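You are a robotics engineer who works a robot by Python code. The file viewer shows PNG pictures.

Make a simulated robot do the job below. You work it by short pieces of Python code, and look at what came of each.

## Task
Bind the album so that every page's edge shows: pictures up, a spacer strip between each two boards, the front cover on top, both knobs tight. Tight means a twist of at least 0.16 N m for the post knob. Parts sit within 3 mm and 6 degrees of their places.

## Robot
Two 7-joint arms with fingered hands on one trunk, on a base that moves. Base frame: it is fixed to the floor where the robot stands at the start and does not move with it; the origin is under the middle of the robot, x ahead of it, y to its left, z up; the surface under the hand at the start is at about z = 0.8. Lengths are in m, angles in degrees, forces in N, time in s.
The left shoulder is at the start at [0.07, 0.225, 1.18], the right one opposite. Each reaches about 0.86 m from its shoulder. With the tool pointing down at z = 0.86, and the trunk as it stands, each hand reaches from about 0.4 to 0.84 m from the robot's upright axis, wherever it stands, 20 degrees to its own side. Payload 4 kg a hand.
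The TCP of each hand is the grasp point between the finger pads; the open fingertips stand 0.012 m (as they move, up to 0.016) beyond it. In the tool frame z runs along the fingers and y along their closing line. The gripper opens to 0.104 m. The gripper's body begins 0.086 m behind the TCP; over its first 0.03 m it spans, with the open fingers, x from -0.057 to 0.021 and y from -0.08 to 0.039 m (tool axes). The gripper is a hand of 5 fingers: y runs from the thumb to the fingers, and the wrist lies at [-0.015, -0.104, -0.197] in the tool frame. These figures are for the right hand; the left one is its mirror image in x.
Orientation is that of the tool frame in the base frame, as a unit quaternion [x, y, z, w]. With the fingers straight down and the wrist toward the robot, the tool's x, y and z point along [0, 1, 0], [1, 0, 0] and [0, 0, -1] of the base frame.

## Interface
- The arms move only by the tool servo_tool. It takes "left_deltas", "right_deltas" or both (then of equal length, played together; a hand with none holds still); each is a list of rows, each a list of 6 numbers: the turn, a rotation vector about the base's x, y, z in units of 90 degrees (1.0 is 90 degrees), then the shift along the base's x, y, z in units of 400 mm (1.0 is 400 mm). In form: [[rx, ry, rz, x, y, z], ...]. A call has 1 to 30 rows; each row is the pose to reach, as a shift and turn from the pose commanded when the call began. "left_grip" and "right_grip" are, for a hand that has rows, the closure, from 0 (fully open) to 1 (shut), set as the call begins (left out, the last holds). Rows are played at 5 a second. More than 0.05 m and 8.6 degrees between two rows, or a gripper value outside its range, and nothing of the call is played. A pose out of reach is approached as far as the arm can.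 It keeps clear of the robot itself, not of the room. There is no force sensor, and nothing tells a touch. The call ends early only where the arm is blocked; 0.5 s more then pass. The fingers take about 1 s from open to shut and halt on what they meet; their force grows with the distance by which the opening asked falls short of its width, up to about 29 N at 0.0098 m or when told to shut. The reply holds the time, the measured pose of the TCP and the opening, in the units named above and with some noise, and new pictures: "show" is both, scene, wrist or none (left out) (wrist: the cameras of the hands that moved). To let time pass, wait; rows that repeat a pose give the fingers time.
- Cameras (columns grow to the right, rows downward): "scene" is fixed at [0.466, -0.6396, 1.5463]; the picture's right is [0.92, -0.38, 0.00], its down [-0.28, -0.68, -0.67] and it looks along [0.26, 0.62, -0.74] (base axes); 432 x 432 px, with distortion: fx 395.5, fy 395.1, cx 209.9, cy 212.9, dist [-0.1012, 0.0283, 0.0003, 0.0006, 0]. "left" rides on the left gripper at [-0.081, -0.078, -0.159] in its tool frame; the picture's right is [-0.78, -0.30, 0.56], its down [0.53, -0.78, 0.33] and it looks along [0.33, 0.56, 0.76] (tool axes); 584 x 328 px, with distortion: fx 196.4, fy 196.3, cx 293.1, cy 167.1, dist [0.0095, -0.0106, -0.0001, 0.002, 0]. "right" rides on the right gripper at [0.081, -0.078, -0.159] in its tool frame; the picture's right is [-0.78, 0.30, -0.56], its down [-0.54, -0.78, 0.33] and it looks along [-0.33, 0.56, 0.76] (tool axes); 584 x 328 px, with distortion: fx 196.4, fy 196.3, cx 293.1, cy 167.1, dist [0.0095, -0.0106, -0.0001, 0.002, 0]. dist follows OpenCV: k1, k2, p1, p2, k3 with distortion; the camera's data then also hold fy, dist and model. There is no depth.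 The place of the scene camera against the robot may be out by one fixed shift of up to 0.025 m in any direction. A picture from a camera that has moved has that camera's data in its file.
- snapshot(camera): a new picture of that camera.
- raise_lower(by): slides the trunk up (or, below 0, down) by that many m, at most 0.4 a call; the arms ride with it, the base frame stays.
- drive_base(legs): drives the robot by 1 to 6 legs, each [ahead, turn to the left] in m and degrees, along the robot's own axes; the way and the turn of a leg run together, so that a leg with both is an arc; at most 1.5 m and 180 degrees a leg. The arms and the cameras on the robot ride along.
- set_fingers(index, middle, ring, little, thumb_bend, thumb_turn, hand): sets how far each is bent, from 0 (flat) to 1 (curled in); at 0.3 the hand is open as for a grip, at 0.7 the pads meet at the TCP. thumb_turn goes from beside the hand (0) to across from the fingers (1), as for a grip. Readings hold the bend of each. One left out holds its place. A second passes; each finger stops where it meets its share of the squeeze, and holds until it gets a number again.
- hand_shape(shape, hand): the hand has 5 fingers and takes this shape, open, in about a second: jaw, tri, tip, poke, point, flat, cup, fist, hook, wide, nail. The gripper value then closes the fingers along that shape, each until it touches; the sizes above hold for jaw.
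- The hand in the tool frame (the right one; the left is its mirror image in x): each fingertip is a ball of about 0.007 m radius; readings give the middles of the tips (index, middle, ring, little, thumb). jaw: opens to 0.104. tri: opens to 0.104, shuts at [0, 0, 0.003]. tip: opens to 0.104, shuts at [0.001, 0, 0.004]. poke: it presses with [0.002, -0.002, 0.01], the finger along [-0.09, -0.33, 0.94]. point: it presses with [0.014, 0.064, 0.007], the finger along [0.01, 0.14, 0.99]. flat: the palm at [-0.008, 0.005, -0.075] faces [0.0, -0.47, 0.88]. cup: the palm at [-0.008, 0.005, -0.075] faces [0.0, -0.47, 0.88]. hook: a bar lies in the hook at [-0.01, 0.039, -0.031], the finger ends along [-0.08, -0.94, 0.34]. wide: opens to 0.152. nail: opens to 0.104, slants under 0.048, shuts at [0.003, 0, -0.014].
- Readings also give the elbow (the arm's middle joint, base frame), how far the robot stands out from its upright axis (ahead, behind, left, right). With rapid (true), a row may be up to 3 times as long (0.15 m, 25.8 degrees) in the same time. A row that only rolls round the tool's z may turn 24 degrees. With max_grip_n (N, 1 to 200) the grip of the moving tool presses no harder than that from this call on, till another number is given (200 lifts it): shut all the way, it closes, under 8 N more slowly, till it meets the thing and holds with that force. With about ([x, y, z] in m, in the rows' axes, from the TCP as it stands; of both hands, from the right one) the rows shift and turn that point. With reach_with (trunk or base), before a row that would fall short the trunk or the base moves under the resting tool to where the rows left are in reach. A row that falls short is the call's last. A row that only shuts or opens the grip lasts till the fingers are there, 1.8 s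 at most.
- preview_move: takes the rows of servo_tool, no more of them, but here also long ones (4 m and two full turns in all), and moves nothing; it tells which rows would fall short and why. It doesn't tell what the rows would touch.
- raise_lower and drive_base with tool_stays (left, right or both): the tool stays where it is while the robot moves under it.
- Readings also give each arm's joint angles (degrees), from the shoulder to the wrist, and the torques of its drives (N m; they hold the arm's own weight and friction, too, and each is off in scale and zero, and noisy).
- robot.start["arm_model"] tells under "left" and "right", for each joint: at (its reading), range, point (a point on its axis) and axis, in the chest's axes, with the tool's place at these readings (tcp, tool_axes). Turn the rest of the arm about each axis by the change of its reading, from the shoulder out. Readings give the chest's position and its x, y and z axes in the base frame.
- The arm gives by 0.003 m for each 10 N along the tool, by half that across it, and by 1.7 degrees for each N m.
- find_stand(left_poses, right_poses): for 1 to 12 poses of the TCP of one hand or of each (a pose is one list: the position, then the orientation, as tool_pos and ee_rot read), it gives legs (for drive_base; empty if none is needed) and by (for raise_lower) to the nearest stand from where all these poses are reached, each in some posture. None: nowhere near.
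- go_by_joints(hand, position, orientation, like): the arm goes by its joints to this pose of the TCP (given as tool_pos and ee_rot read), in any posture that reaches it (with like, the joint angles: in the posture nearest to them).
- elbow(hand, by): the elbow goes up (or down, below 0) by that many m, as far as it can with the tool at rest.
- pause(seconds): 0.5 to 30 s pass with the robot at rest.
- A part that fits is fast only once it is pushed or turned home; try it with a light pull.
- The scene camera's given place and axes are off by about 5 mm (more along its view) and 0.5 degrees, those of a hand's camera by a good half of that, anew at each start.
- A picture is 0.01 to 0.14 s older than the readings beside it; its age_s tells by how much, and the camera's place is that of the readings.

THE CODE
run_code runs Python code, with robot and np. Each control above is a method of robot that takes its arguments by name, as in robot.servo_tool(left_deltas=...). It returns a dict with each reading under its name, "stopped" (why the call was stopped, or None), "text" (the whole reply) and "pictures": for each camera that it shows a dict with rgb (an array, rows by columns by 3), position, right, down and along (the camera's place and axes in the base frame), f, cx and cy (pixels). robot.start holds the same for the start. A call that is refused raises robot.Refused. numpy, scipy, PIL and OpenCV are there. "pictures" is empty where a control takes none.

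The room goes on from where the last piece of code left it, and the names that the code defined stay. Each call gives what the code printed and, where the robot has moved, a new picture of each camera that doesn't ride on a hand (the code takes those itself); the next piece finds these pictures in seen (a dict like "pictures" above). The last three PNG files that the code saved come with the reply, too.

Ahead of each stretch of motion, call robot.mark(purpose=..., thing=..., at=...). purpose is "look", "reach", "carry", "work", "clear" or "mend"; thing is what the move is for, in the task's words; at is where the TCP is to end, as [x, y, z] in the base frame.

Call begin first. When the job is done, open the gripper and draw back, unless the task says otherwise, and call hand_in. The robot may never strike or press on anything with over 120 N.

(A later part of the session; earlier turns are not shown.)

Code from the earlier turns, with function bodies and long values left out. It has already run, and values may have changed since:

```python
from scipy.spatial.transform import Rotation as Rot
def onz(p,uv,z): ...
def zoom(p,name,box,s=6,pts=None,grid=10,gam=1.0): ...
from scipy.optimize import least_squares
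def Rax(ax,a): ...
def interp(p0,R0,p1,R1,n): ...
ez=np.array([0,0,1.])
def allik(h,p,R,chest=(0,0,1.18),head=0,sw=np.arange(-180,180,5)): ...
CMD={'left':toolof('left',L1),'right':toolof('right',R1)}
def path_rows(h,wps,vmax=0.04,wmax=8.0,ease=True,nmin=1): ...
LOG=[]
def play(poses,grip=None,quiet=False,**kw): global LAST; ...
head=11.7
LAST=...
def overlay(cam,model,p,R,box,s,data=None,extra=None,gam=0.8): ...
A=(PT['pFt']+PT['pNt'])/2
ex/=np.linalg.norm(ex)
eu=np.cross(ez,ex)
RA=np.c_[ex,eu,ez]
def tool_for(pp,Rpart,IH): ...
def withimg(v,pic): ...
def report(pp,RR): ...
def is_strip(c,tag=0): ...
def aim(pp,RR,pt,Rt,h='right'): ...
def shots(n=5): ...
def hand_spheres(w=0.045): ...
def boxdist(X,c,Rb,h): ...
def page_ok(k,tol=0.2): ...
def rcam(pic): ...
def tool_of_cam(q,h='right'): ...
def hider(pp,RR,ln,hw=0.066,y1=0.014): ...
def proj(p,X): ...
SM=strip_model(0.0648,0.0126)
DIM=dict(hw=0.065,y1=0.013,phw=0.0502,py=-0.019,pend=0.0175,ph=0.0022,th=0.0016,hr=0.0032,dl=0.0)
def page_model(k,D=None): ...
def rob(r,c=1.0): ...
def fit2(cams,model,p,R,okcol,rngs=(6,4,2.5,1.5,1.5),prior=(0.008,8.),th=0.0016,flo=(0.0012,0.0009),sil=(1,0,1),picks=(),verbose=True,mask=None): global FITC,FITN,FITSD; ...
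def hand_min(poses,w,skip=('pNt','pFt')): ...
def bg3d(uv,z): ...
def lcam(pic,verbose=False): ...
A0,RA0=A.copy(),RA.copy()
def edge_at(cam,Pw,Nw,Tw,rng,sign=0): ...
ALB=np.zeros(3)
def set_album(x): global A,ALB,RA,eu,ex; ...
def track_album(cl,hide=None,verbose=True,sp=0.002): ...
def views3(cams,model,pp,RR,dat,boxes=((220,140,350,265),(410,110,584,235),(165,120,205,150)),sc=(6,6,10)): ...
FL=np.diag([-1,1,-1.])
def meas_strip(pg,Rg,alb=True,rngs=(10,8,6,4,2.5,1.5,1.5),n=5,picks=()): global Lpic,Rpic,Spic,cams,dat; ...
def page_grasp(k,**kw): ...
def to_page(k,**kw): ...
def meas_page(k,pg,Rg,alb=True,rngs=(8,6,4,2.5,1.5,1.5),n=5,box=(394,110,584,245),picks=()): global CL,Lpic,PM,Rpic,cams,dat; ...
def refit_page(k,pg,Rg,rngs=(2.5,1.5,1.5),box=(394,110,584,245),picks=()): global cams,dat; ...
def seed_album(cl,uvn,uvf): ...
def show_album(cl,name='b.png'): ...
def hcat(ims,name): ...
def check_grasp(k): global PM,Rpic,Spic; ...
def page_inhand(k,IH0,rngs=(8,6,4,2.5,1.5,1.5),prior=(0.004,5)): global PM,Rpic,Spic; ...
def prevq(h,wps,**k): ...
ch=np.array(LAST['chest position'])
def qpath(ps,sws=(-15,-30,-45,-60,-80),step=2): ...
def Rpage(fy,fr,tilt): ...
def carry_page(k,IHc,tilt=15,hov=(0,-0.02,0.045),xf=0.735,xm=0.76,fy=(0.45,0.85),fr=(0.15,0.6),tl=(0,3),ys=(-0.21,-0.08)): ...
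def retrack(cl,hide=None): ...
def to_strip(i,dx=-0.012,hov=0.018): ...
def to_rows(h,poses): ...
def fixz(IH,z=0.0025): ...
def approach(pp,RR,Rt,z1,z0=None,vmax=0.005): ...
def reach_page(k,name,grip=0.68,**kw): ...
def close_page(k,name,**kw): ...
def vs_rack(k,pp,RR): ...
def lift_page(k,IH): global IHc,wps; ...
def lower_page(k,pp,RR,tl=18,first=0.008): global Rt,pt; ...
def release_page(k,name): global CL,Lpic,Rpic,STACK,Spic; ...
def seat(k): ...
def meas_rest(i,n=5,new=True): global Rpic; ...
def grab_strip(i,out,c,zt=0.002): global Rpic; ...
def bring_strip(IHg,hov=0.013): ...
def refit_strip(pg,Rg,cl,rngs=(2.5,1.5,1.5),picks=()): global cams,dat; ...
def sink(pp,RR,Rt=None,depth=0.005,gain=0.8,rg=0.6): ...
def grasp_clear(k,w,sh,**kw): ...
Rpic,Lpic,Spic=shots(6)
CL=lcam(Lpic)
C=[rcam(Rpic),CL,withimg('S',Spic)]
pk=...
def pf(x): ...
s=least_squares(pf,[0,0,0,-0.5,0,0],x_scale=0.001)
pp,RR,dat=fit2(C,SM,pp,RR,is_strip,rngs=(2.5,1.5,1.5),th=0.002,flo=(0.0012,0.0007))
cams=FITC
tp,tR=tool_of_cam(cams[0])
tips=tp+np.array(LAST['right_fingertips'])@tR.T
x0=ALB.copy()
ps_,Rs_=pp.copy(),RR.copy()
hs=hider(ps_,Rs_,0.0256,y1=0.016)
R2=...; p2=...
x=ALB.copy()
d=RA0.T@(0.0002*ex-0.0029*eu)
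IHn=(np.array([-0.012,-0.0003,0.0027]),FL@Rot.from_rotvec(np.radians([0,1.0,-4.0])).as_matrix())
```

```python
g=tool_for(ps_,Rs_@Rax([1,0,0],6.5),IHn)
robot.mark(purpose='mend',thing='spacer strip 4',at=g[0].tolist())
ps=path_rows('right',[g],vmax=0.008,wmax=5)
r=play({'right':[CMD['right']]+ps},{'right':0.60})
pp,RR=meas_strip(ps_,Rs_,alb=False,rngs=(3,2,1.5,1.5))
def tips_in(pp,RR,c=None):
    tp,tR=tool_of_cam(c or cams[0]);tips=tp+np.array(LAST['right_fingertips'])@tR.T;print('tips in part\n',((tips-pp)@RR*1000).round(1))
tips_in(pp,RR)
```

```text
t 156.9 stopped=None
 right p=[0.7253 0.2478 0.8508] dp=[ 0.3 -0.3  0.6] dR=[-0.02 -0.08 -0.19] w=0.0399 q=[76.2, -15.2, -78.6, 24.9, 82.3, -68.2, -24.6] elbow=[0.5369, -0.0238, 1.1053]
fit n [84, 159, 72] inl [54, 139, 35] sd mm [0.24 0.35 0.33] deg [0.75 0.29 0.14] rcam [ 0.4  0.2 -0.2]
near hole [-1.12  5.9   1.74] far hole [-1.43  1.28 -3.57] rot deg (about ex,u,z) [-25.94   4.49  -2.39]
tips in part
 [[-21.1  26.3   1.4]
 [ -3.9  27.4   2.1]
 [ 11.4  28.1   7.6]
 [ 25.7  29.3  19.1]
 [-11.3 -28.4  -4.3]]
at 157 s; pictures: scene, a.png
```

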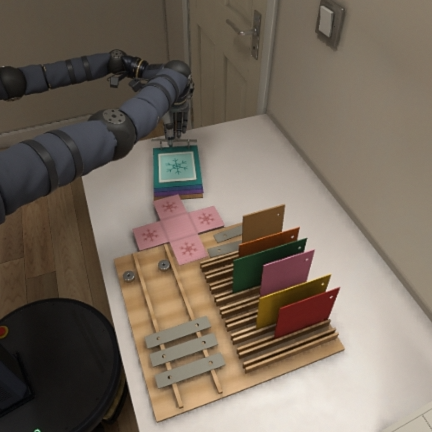

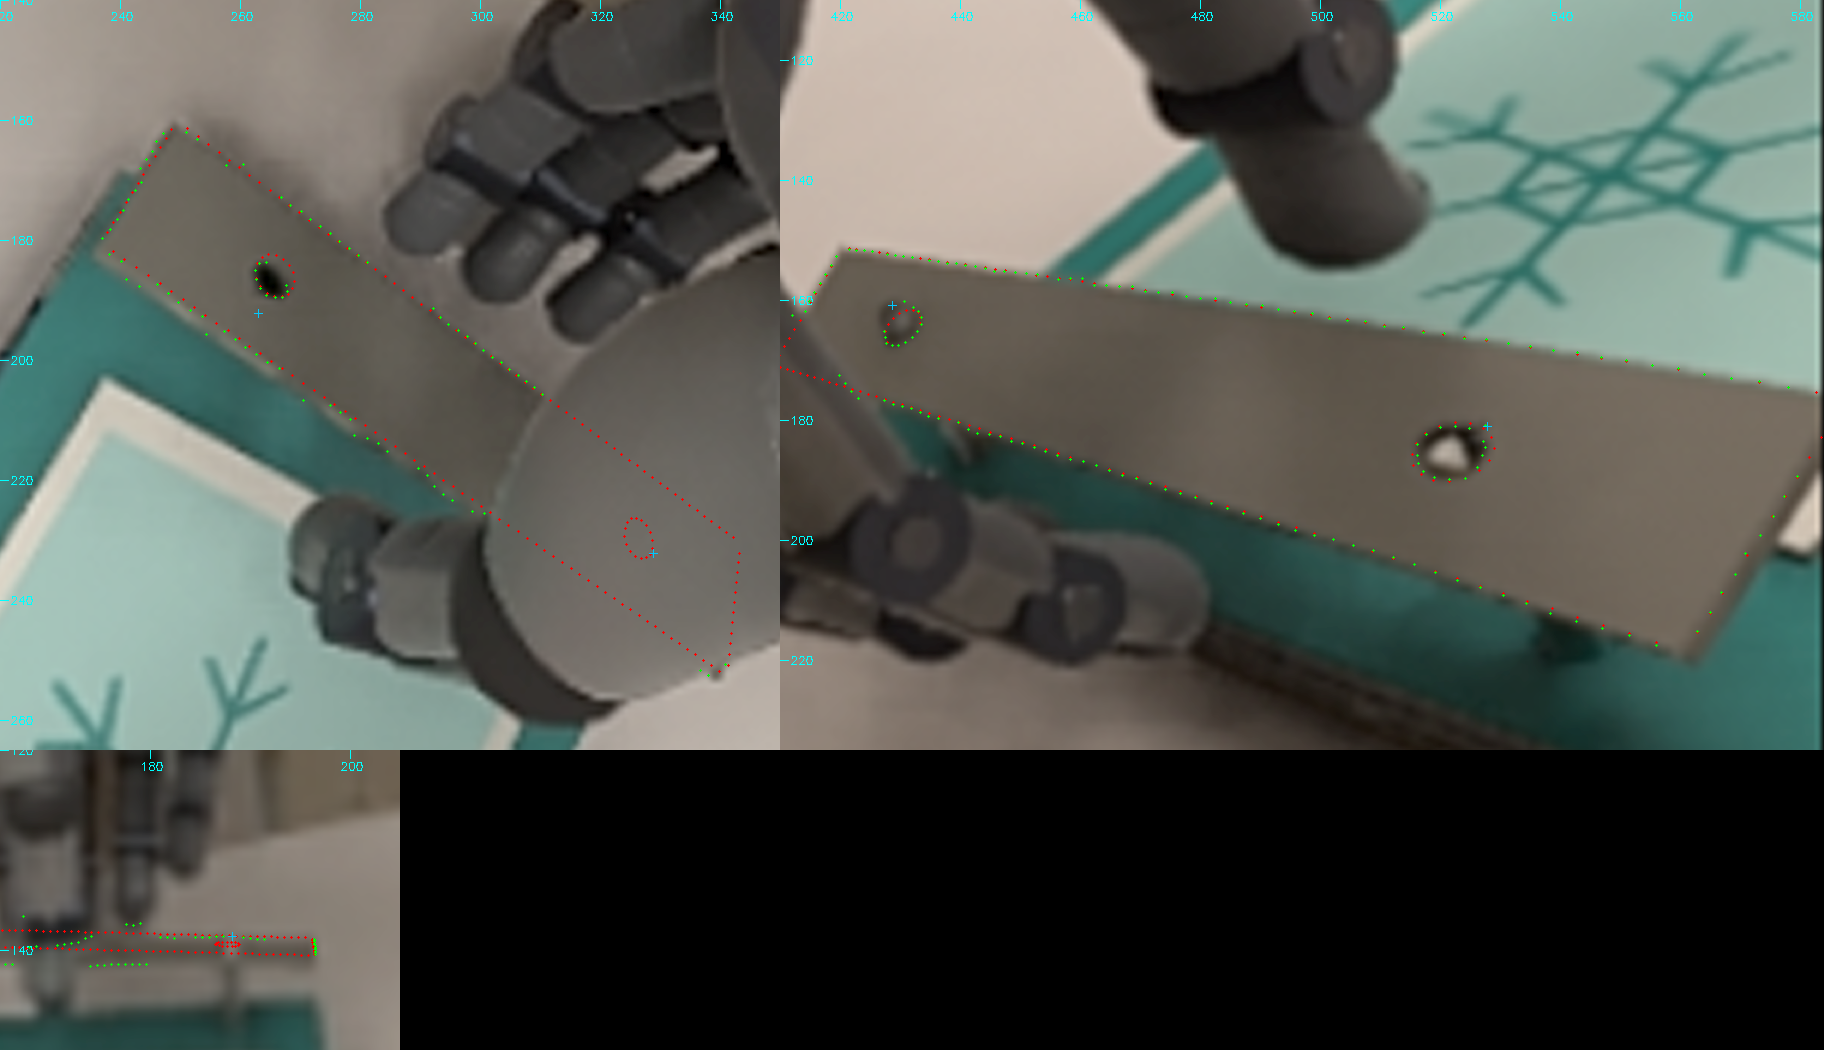

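```python
r=play({'right':[CMD['right']]},{'right':1.0},max_grip_n=5);print(r['right_fingertips'])
pp,RR=meas_strip(pp,RR,alb=False,rngs=(6,4,2.5,1.5,1.5));tips_in(pp,RR)
```

```text
t 158.2 stopped=None
 right p=[0.7253 0.248  0.8506] dp=[ 0.3 -0.1  0.4] dR=[-0.02 -0.08 -0.19] w=0.0216 q=[76.2, -15.1, -78.6, 25.1, 82.2, -68.1, -24.6] elbow=[0.5386, -0.0243, 1.1081]
[[0.006, 0.0191, 0.0046], [-0.0112, 0.0198, 0.0033], [-0.0283, 0.0156, -0.0005], [-0.0423, 0.0152, -0.0122], [-0.0001, -0.0189, 0.0031]]
fit n [83, 140, 67] inl [49, 121, 35] sd mm [0.23 0.35 0.33] deg [0.81 0.34 0.13] rcam [ 0.7  0.3 -0.3]
near hole [-1.04  5.82  1.36] far hole [-1.33  1.14 -3.61] rot deg (about ex,u,z) [-29.29   4.34  -2.37]
tips in part
 [[-20.2  18.    1.7]
 [ -3.2  19.6   3.7]
 [ 14.1  15.9   7.1]
 [ 27.9  14.2  19. ]
 [-11.5 -19.1  -4. ]]
at 158 s; pictures: scene, a.png
```

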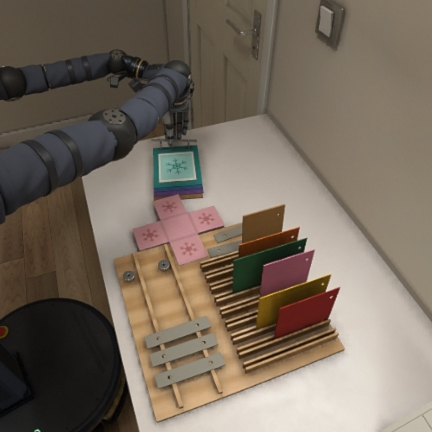

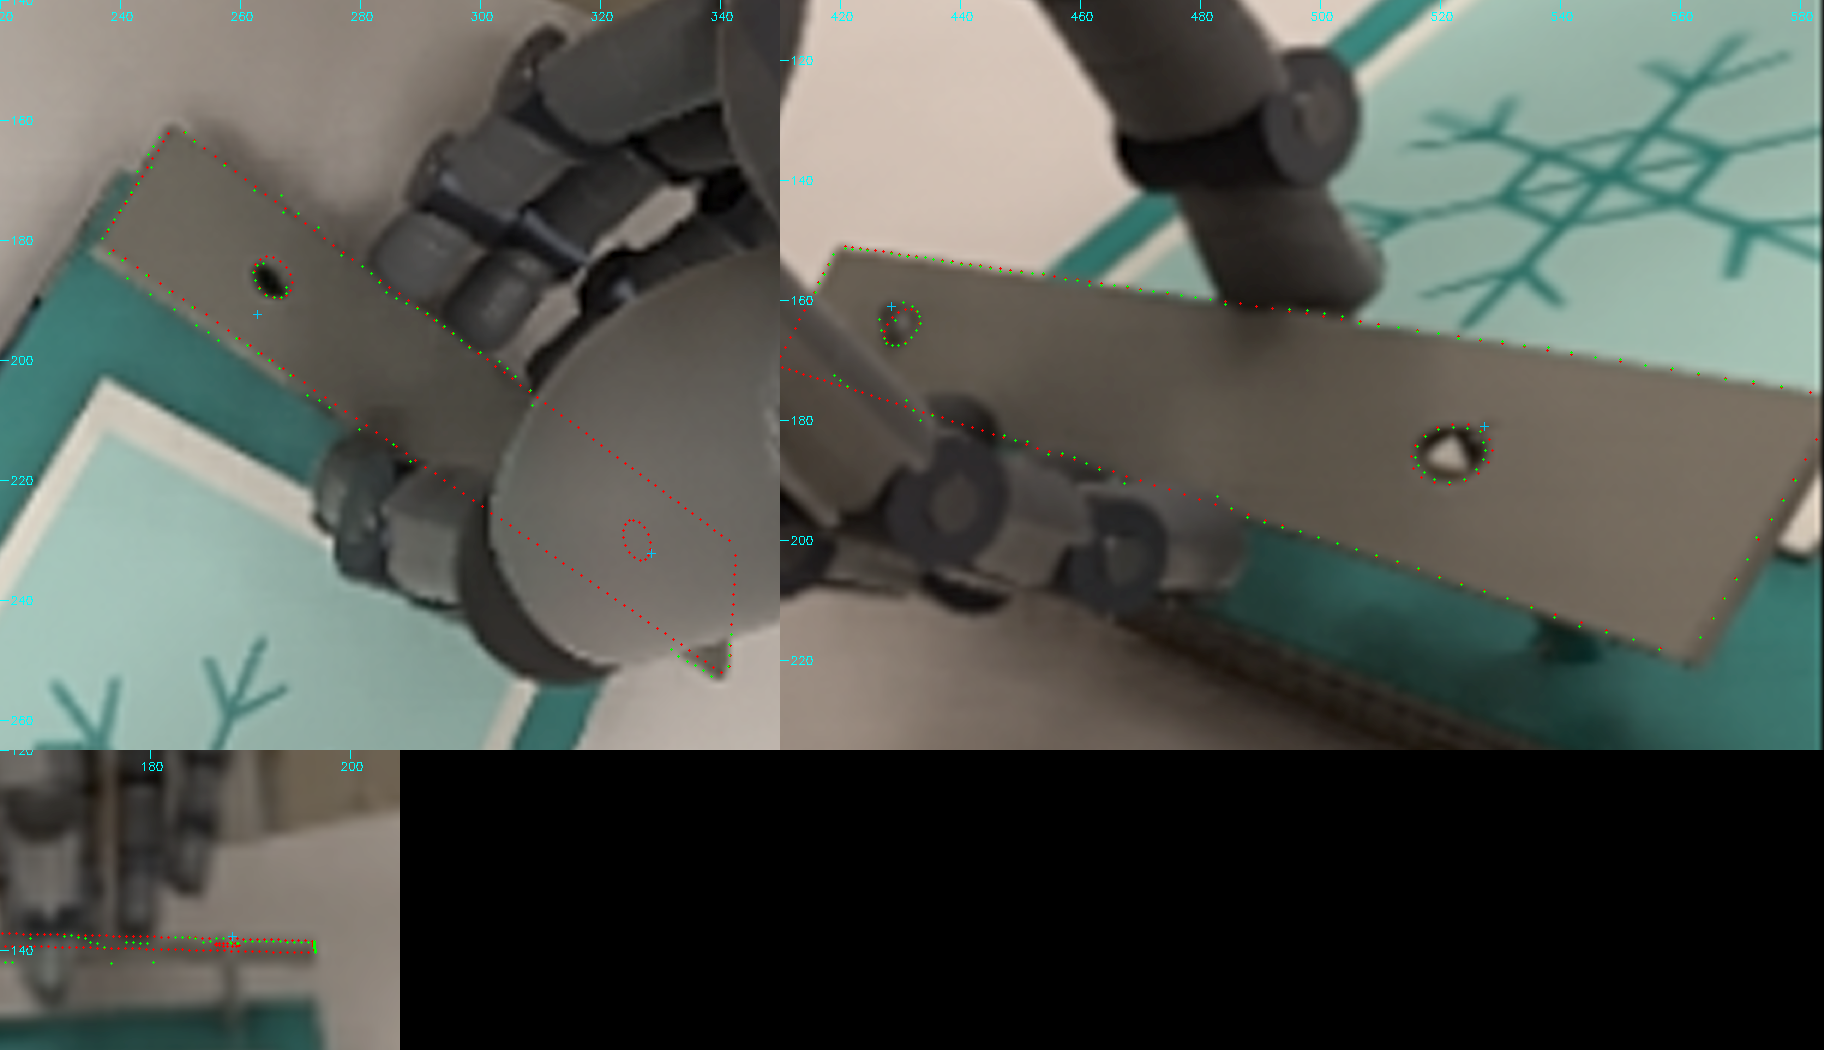

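```python
R0_=RR@Rax([1,0,0],2.0)
w=[aim(pp,R0_,pp+[0,0,z],R0_@Rax([1,0,0],a)) for a,z in((4,0.001),(9,0.0028),(14,0.005),(19,0.0075))]
pt=A+[0,0,0.0065];e=aim(pp,R0_,pt,RA)
r=play({'right':w+interp(*w[-1],*e,3)});print(r['right_fingertips'])
pp,RR=meas_strip(pt,RA,alb=False,rngs=(6,4,2.5,1.5,1.5));tips_in(pp,RR)
x0=ALB.copy();print(x0);track_album(lcam(Lpic),hider(pp,RR,0.0256,y1=0.016),sp=0.001);show_album(lcam(Lpic));report(pp,RR)
```

```text
t 160.0 stopped=None
 right p=[0.7218 0.2435 0.8588] dp=[-2.5  1.   1.9] dR=[ 0.08 -0.26  0.06] w=0.0194 q=[69.1, 10.6, -81.3, 67.5, 77.7, -40.6, -14.5] elbow=[0.569, -0.1699, 1.0606]
[[0.0061, 0.0163, 0.0048], [-0.0108, 0.0166, 0.0037], [-0.0277, 0.0143, 0.0002], [-0.0419, 0.0139, -0.0127], [-0.0003, -0.0139, 0.0024]]
fit n [47, 37, 16] inl [31, 31, 11] sd mm [0.78 0.54 0.5 ] deg [1.06 0.36 0.31] rcam [ 0.2 -0.  -0.1]
near hole [-0.21 -0.69  7.81] far hole [-0.57  4.78  2.53] rot deg (about ex,u,z) [-3.54  3.67  4.04]
tips in part
 [[-17.7  14.9   0.7]
 [ -1.   14.8   3.6]
 [ 15.5  11.8   8.2]
 [ 28.3   8.5  22.1]
 [-11.  -15.2  -2.9]]
[ 0.0078 -0.0016 -0.0451]
album mm [ 8.67 -1.07] deg -1.70 sd [0.42 0.32] {'p0-1': (0.03, 13), 'p0+1': (-0.05, 7), 'p1-1': (-0.6, 2), 'edge': (0.25, 23)}
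near hole [-1.05 -0.59  7.81] far hole [-1.33  3.65  2.53] rot deg (about ex,u,z) [-3.51  3.69  3.15]
at 160 s; pictures: scene, a.png, b.png
```

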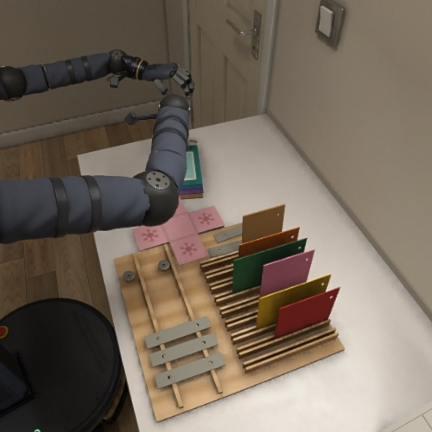

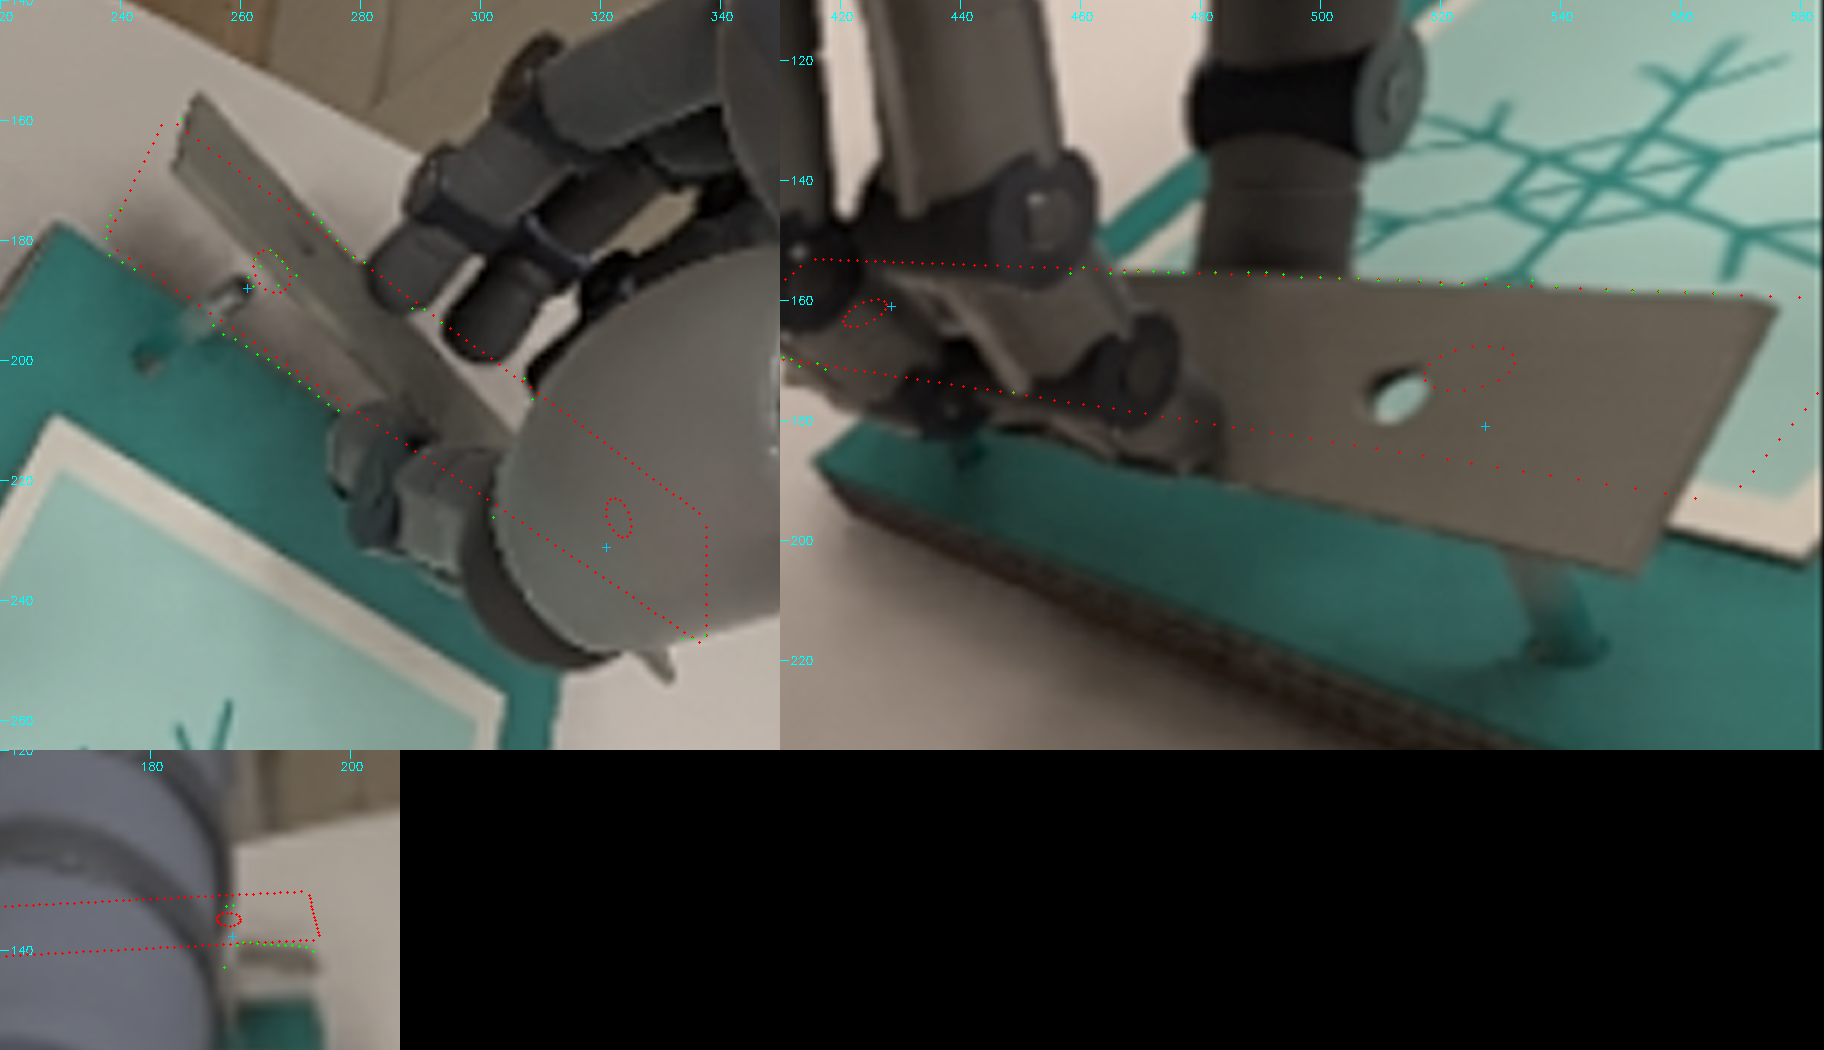

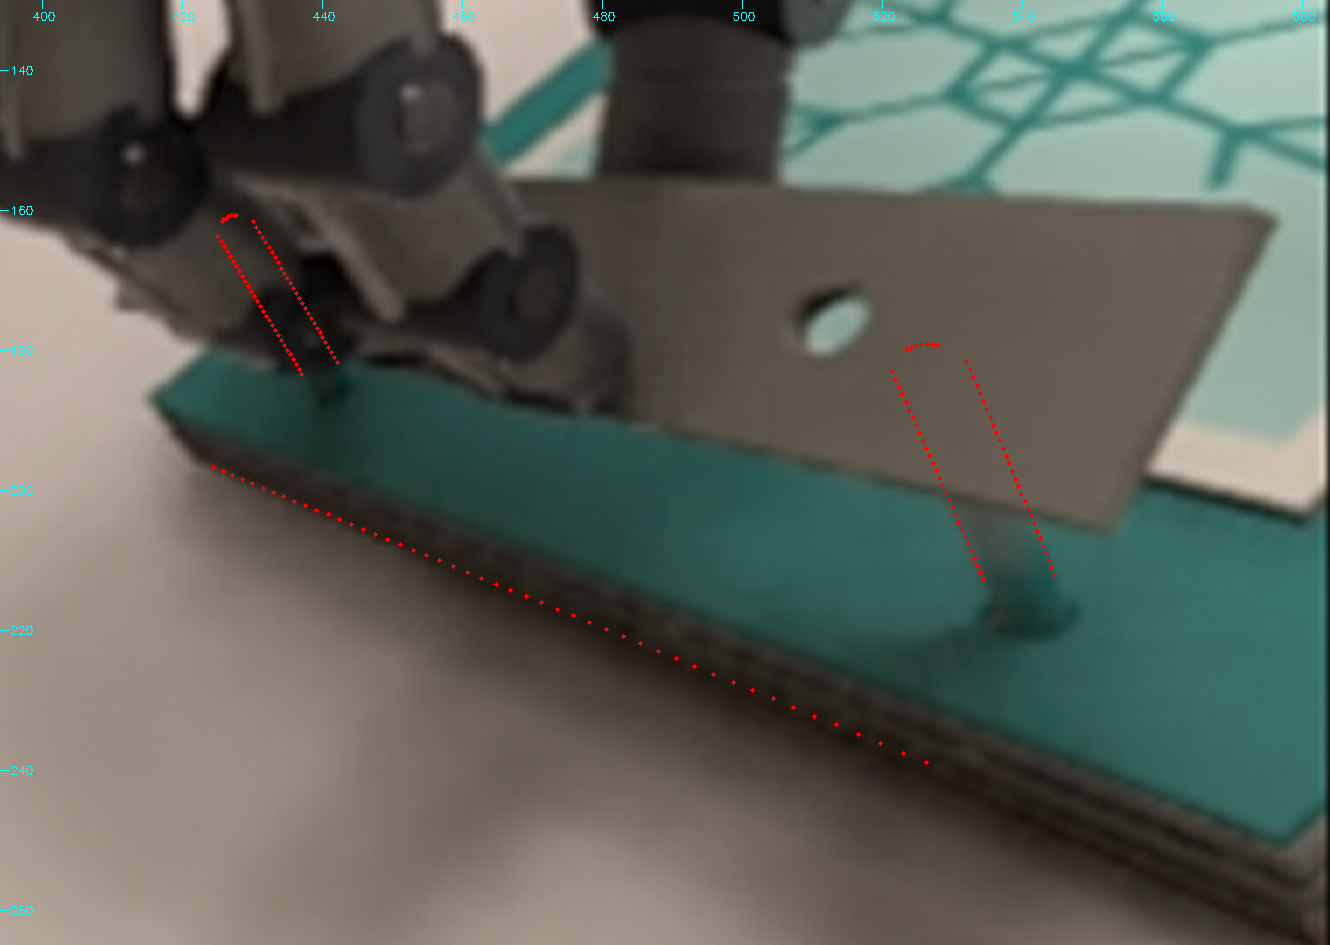

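```python
Rpic,Lpic,Spic=shots(6);CL=lcam(Lpic)
C=[rcam(Rpic),CL,withimg('S',Spic)]
pk=[(0,(-0.064,0.0125,0),(253.3,155.3)),(0,(-0.064,-0.0125,0),(250.2,164.5)),(0,(0.064,-0.0125,-0.002),(332,253.3)),(0,(-0.04,0,0),(271,180.7)),(1,(-0.04,0,0),(513,175.6)),(1,(-0.064,0.0125,0),(548.5,204)),(1,(-0.064,-0.0125,0),(572,159.7))]
s=least_squares(pf,[0,0,0,-0.5,0,0],x_scale=0.001);print(s.x,s.fun.round(1))
pp,RR=A+s.x[:3],RA@Rot.from_rotvec(s.x[3:]).as_matrix();report(pp,RR)
pp,RR,dat=fit2(C,SM,pp,RR,is_strip,rngs=(2.5,1.5,1.5),th=0.002,flo=(0.0012,0.0007));cams=FITC;report(pp,RR)
views3(cams,SM,pp,RR,dat,boxes=((220,140,350,265),(400,110,584,235),(170,125,205,155)),sc=(6,6,14));tips_in(pp,RR)
tp,tR=tool_of_cam(cams[0]);tips=tp+np.array(LAST['right_fingertips'])@tR.T
print('tips album',((tips-A)@RA*1000).round(1))
for r in LOG[-4:]: print(r['t'],r['right_joint torques'])
zoom(Lpic,'b.png',(400,145,470,205),16,gam=.6);
```

```text
[ 0.0001  0.0032  0.0032 -0.5027  0.1881 -0.0421] [ 0.5 -0.   0.9  1.2  0.2  0.4 -0.8 -1.6  0.2 -0.1  0.3 -0.  -0.1  0.3]
near hole [-0.01  6.52  9.98] far hole [-1.46 -0.38 -3.53] rot deg (about ex,u,z) [-28.8   10.78  -2.41]
fit n [85, 78, 22] inl [81, 53, 22] sd mm [0.27 0.44 0.41] deg [0.5  0.27 0.21] rcam [ 0.7  0.2 -0. ]
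near hole [1.08 6.36 9.43] far hole [-0.43 -1.39 -3.95] rot deg (about ex,u,z) [-26.11  10.75  -3.28]
tips in part
 [[-20.8   9.8   5.1]
 [ -4.7  10.1  10.3]
 [ 11.4   7.   16. ]
 [ 23.   -0.2  29.5]
 [ -9.6 -15.8  -8.2]]
tips album [[-19.   15.4   6.4]
 [ -2.2  16.5   8.1]
 [ 14.7  14.6  11.8]
 [ 28.6  12.9  25. ]
 [-10.9 -14.3   4.1]]
154.7 [19.26, -2.69, 6.64, 3.47, 0.01, 0.75, 0.08]
156.9 [19.86, -2.03, 3.1, 2.32, 0.09, 0.43, 0.06]
158.2 [19.84, -1.67, 3.55, 1.7, 0.16, 0.27, 0.06]
160.0 [19.94, -1.95, 6.94, 2.07, -0.07, 0.83, 0.03]
at 160 s; pictures: a.png, b.png
```

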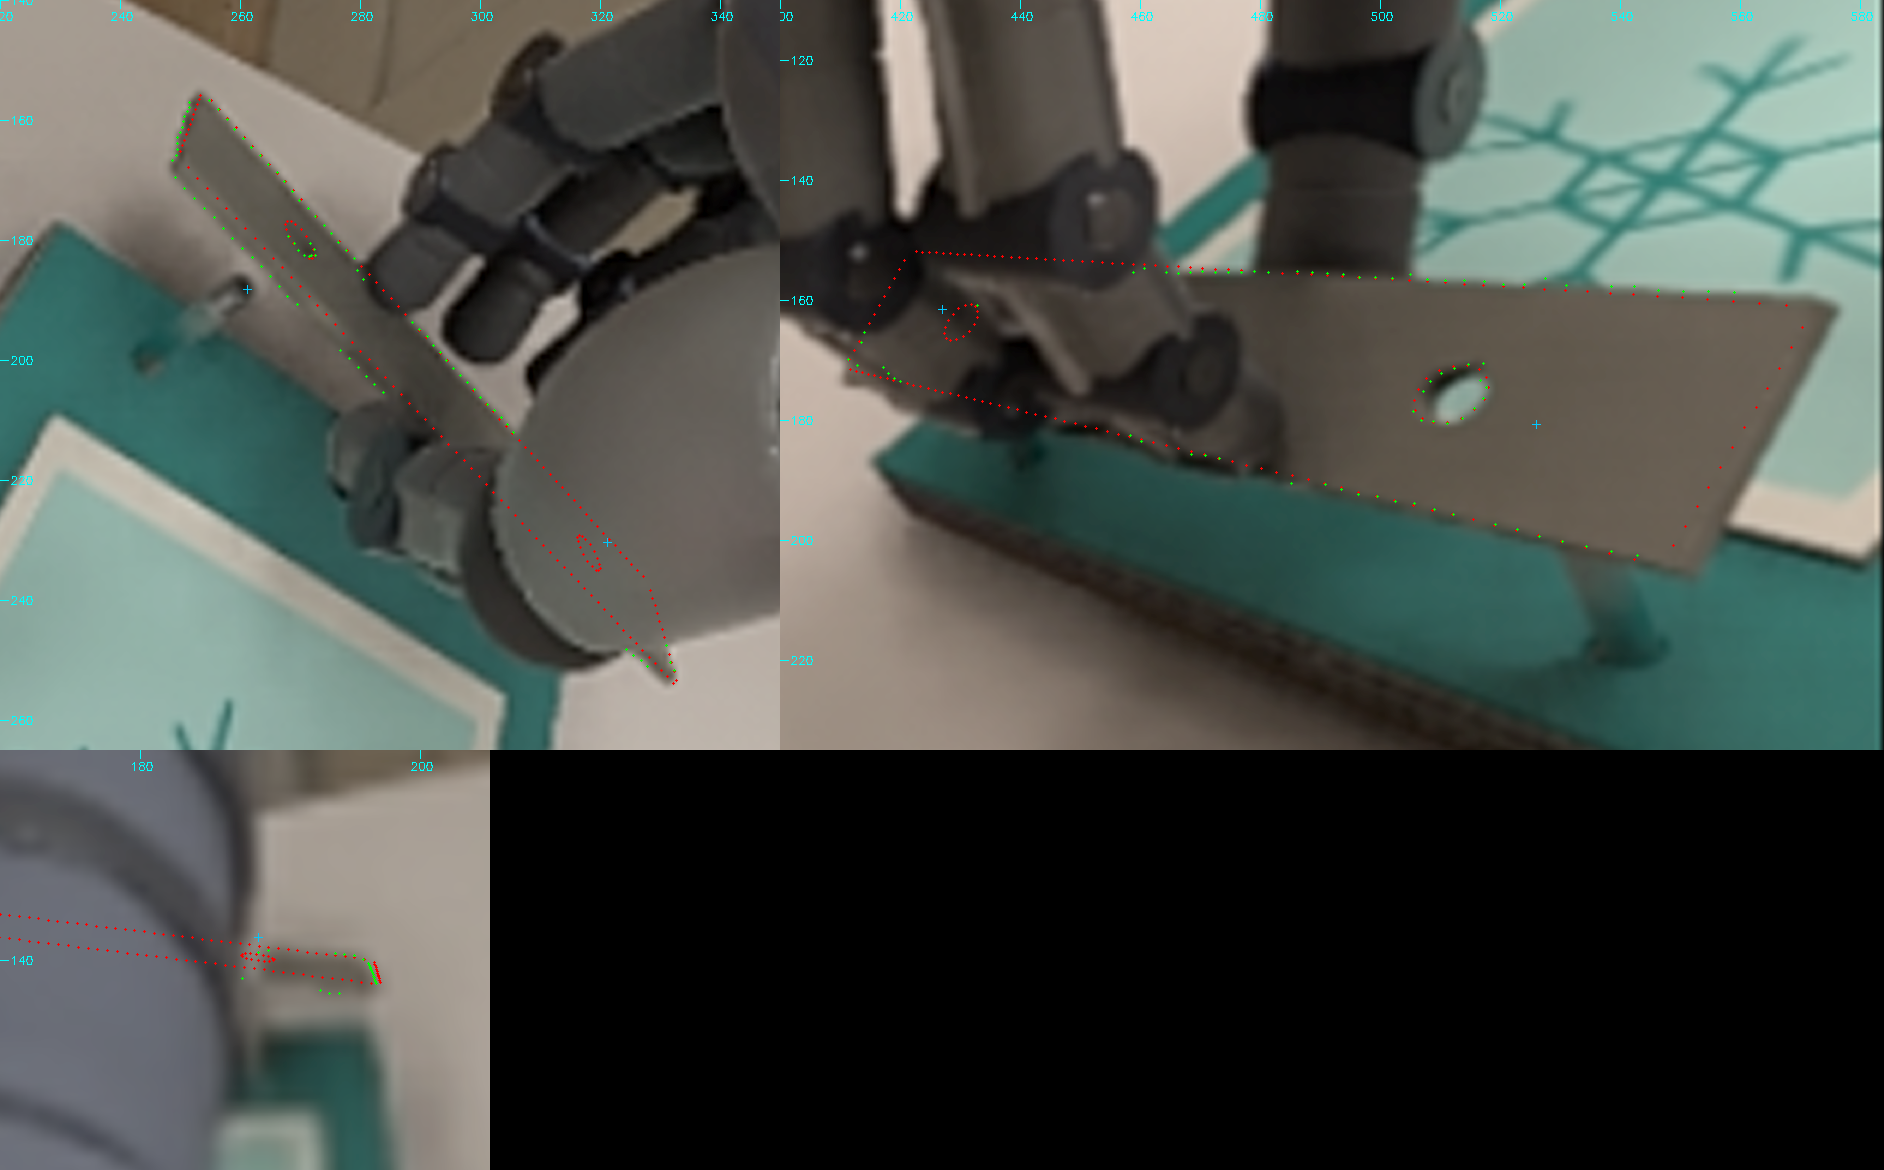

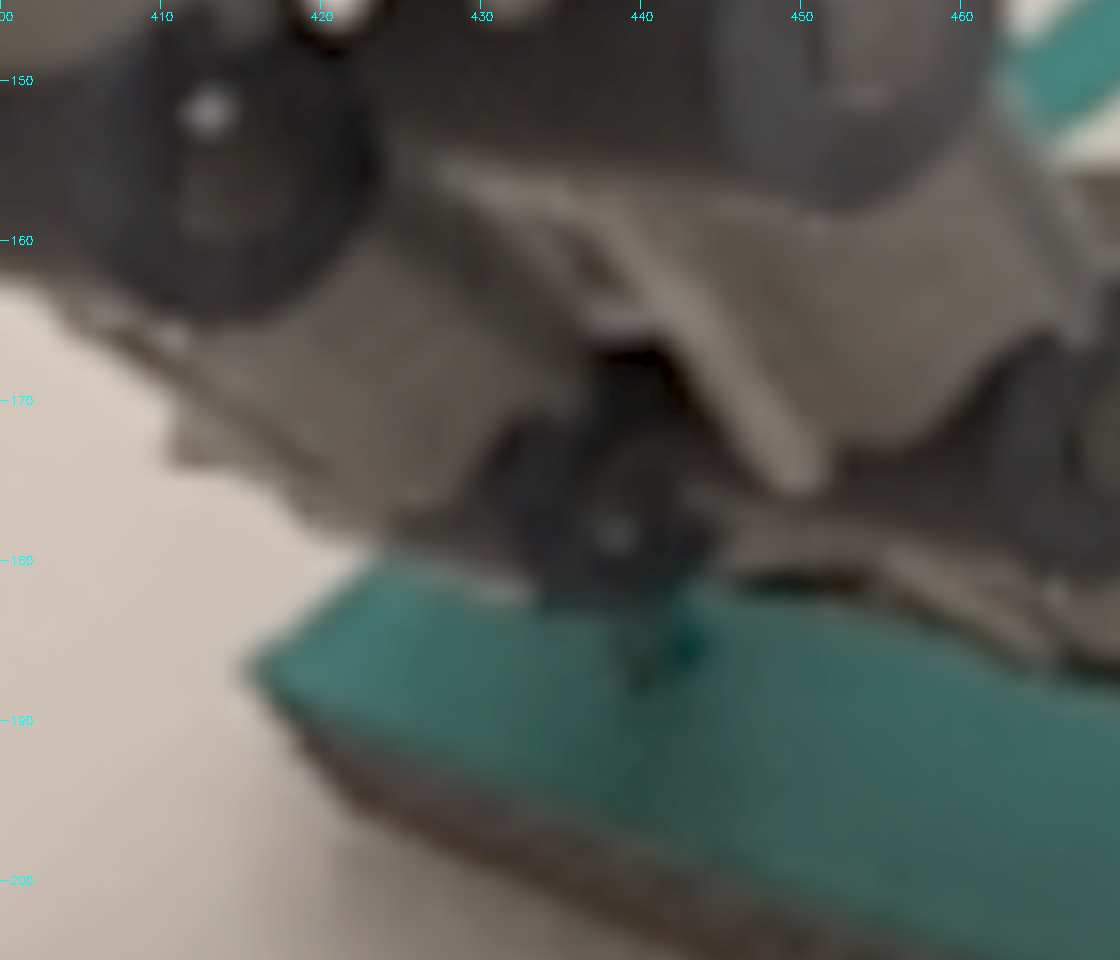

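```python
ps_,Rs_=pp.copy(),RR.copy();cR=cams[0];hs=hider(ps_,Rs_,0.0256,y1=0.016)
def post_fit(C,sx=-0.04,zs=(np.arange(0.002,0.028,0.001),np.arange(0.02,0.030,0.001)),verbose=True):
    x=np.zeros(2)
    for rng in(3,2,1.5):
        D=[]
        for c,z in zip(C,zs):
            P=A+(sx+x[0])*ex+x[1]*eu;v=c['position']-P;v[2]=0;v/=np.linalg.norm(v);sd_=np.cross(ez,v)
            for s in(-1,1):
                off=s*0.0024*sd_-z[:,None]*ez;e,n,o=edge_at(c,P+off,np.tile(s*sd_,(len(z),1)),np.tile(ez,(len(z),1)),rng);ok=np.isfinite(o)
                if ok.sum()>1: D.append((c,off[ok],e[ok],n[ok]))
        g=lambda x:[((proj(c,A+(sx+x[0])*ex+x[1]*eu+off)-e)*n).sum(1) for c,off,e,n in D]
        x=least_squares(lambda x:np.r_[np.concatenate([rob(q/0.5)/np.sqrt(len(q)) for q in g(x)]),x/0.01],x,x_scale=0.001).x
    if verbose: print('post',(x*1000).round(2),[(round(float(np.median(q)),2),len(q)) for q in g(x)])
    return x
x=post_fit([cR,CL])
p2,R2,d=fit2([cR,CL,withimg('S',Spic)],page_model('te'),np.r_[A[:2],0.8148],RA,page_ok('te'),rngs=(3,2,1.5,1.5),prior=(0.003,1.5),th=DIM['th'],flo=(0.0003,0.0002),mask=lambda j,c,P:hs(c,P));report(p2,R2)
P=A+(-0.04+x[0])*ex+x[1]*eu;ax=P-np.arange(0,0.033,0.004)[:,None]*ez
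hcat([zoom(cR,None,(235,170,285,215),18,gam=.7,pts=proj(cR,ax)),zoom(CL,None,(500,165,560,230),14,gam=.7,pts=proj(CL,ax))],'a.png')
```

```text
post [-0.31  0.42] [(-0.04, 16), (-0.03, 22), (0.03, 10), (-0.02, 8)]
fit n [141, 90, 117] inl [128, 79, 98] sd mm [0.13 0.19 0.22] deg [0.1  0.18 0.1 ] rcam [-0.3 -0.1 -0.2]
near hole [  0.12   0.68 -34.16] far hole [  0.12   0.24 -34.75] rot deg (about ex,u,z) [-0.61  0.43 -0.31]
at 160 s; pictures: a.png
```

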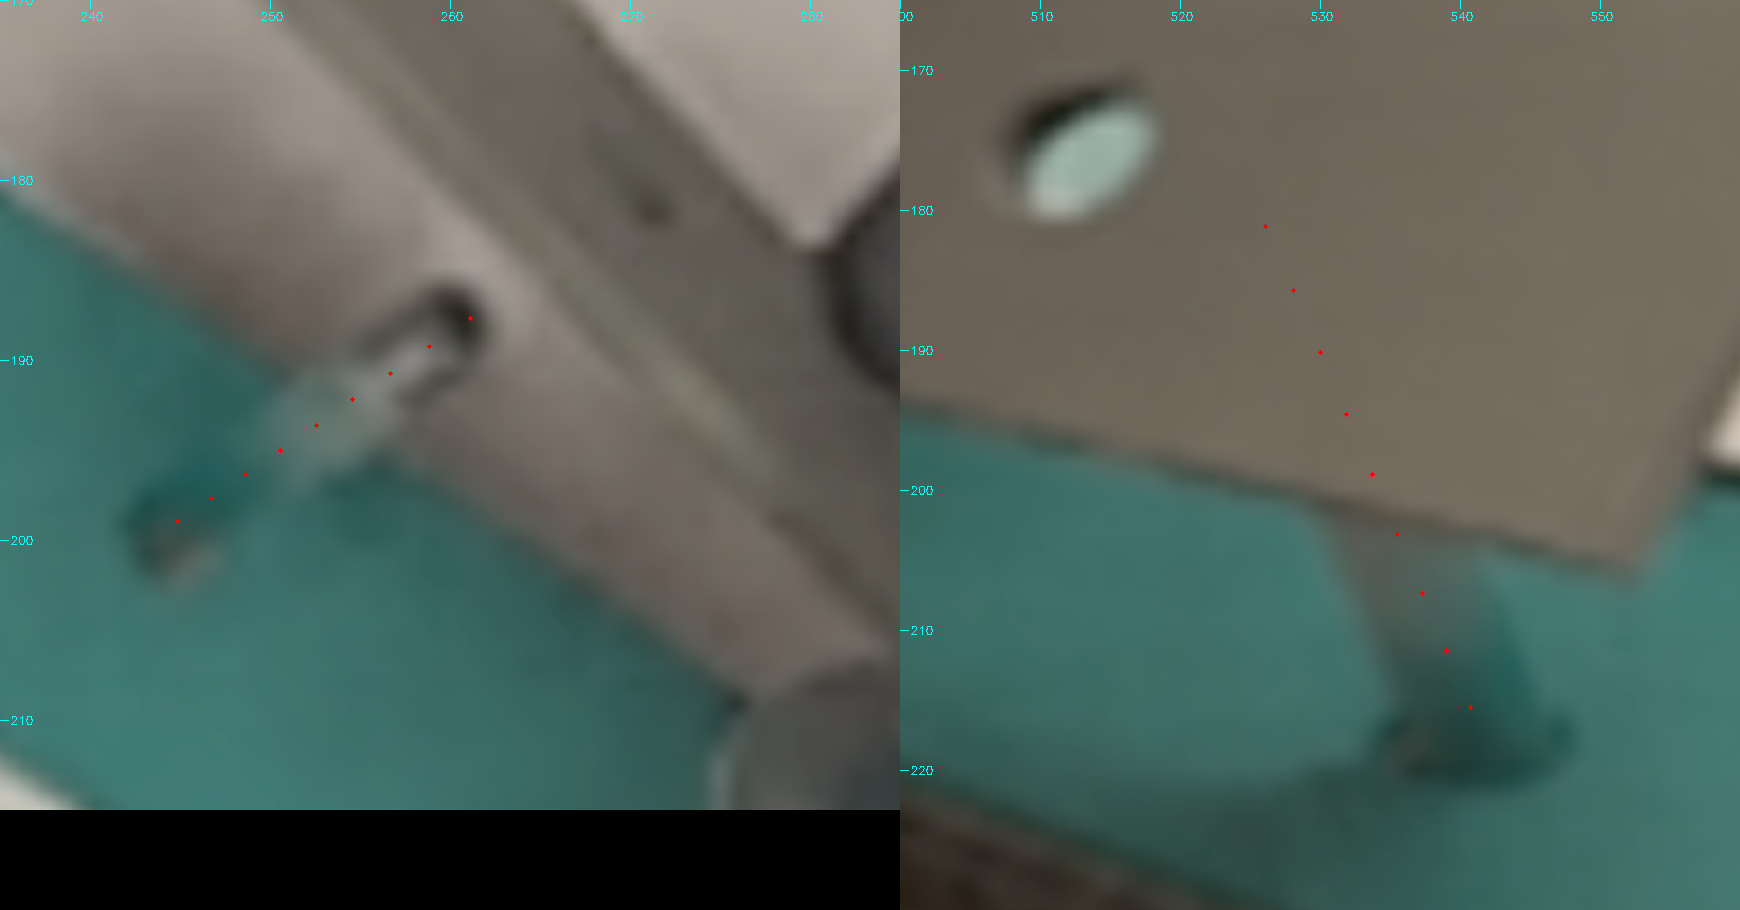

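```python
def swing(pp,RR,u,z,n=2):
    f=pp+0.04*RR[:,0];a=-RR[:,0];fz=(f-A)@RA
    b=np.array([0,u-fz[1],z-fz[2]])/0.08;b[0]=-np.sqrt(1-b@b);b=RA@b
    ax=np.cross(a,b);D=Rot.from_rotvec(ax/np.linalg.norm(ax)*np.arccos(a@b)).as_matrix()
    p2,R2=f+D@(pp-f),D@RR;t=aim(pp,RR,p2,R2)
    r=play({'right':interp(*CMD['right'],*t,n)});print(r['right_fingertips']);return p2,R2
p2,R2=swing(ps_,Rs_,0.0014,0.004)
Rpic,Lpic,Spic=shots(6);CL=lcam(Lpic)
def fit_tilted(p2,R2):
    global cams,dat
    C=[rcam(Rpic),CL,withimg('S',Spic)];best=None
    for d in((0,0,0),(0,1.5,0),(0,-1.5,0),(0,0,1.5),(0,0,-1.5),(0,2,-2),(0,-2,2)):
        pp,RR,dat=fit2(C,SM,p2+RA@np.array(d)/1000,R2,is_strip,rngs=(3,2,1.5,1.5),th=0.0022,flo=(0.0012,0.0007),prior=(0.004,4),verbose=False)
        if best is None or sum(FITN)>best[0]: best=(sum(FITN),pp,RR)
    pp,RR,dat=fit2(C,SM,best[1],best[2],is_strip,rngs=(1.5,1.5),th=0.0022,flo=(0.0012,0.0007));cams=FITC;report(pp,RR)
    views3(cams,SM,pp,RR,dat,boxes=((220,140,350,265),(400,110,584,235),(170,125,205,155)),sc=(6,6,14));tips_in(pp,RR);return pp,RR
pp,RR=fit_tilted(p2,R2);x=post_fit([cams[0],CL],zs=(np.arange(0.008,0.028,0.001),np.arange(0.024,0.030,0.001)))
```

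```text
t 160.9 stopped=None
 right p=[0.7236 0.2388 0.8535] dp=[ 0.9 -0.7  0.3] dR=[ 0.03  0.09 -0.21] w=0.0189 q=[68.9, 11.2, -82.1, 68.8, 76.8, -40.0, -18.0] elbow=[0.5682, -0.1721, 1.0633]
[[0.0061, 0.0163, 0.0048], [-0.0108, 0.0166, 0.0037], [-0.0277, 0.0143, 0.0002], [-0.0419, 0.0139, -0.0127], [-0.0003, -0.0139, 0.0024]]
fit n [70, 90, 23] inl [68, 58, 18] sd mm [0.24 0.4  0.35] deg [0.56 0.2  0.18] rcam [-0.7 -0.7  0. ]
near hole [-0.27  1.38  4.19] far hole [-0.65  0.87 -3.6 ] rot deg (about ex,u,z) [-27.     5.57   0.96]
tips in part
 [[-20.7   8.4   5.6]
 [ -4.5   8.4  10.4]
 [ 11.7   4.7  15.7]
 [ 23.4  -2.9  28.9]
 [-10.4 -17.2  -8.4]]
post [-0.55  1.64] [(-0.06, 19), (-0.2, 19), (0.04, 4)]
at 161 s; pictures: scene, a.png
```

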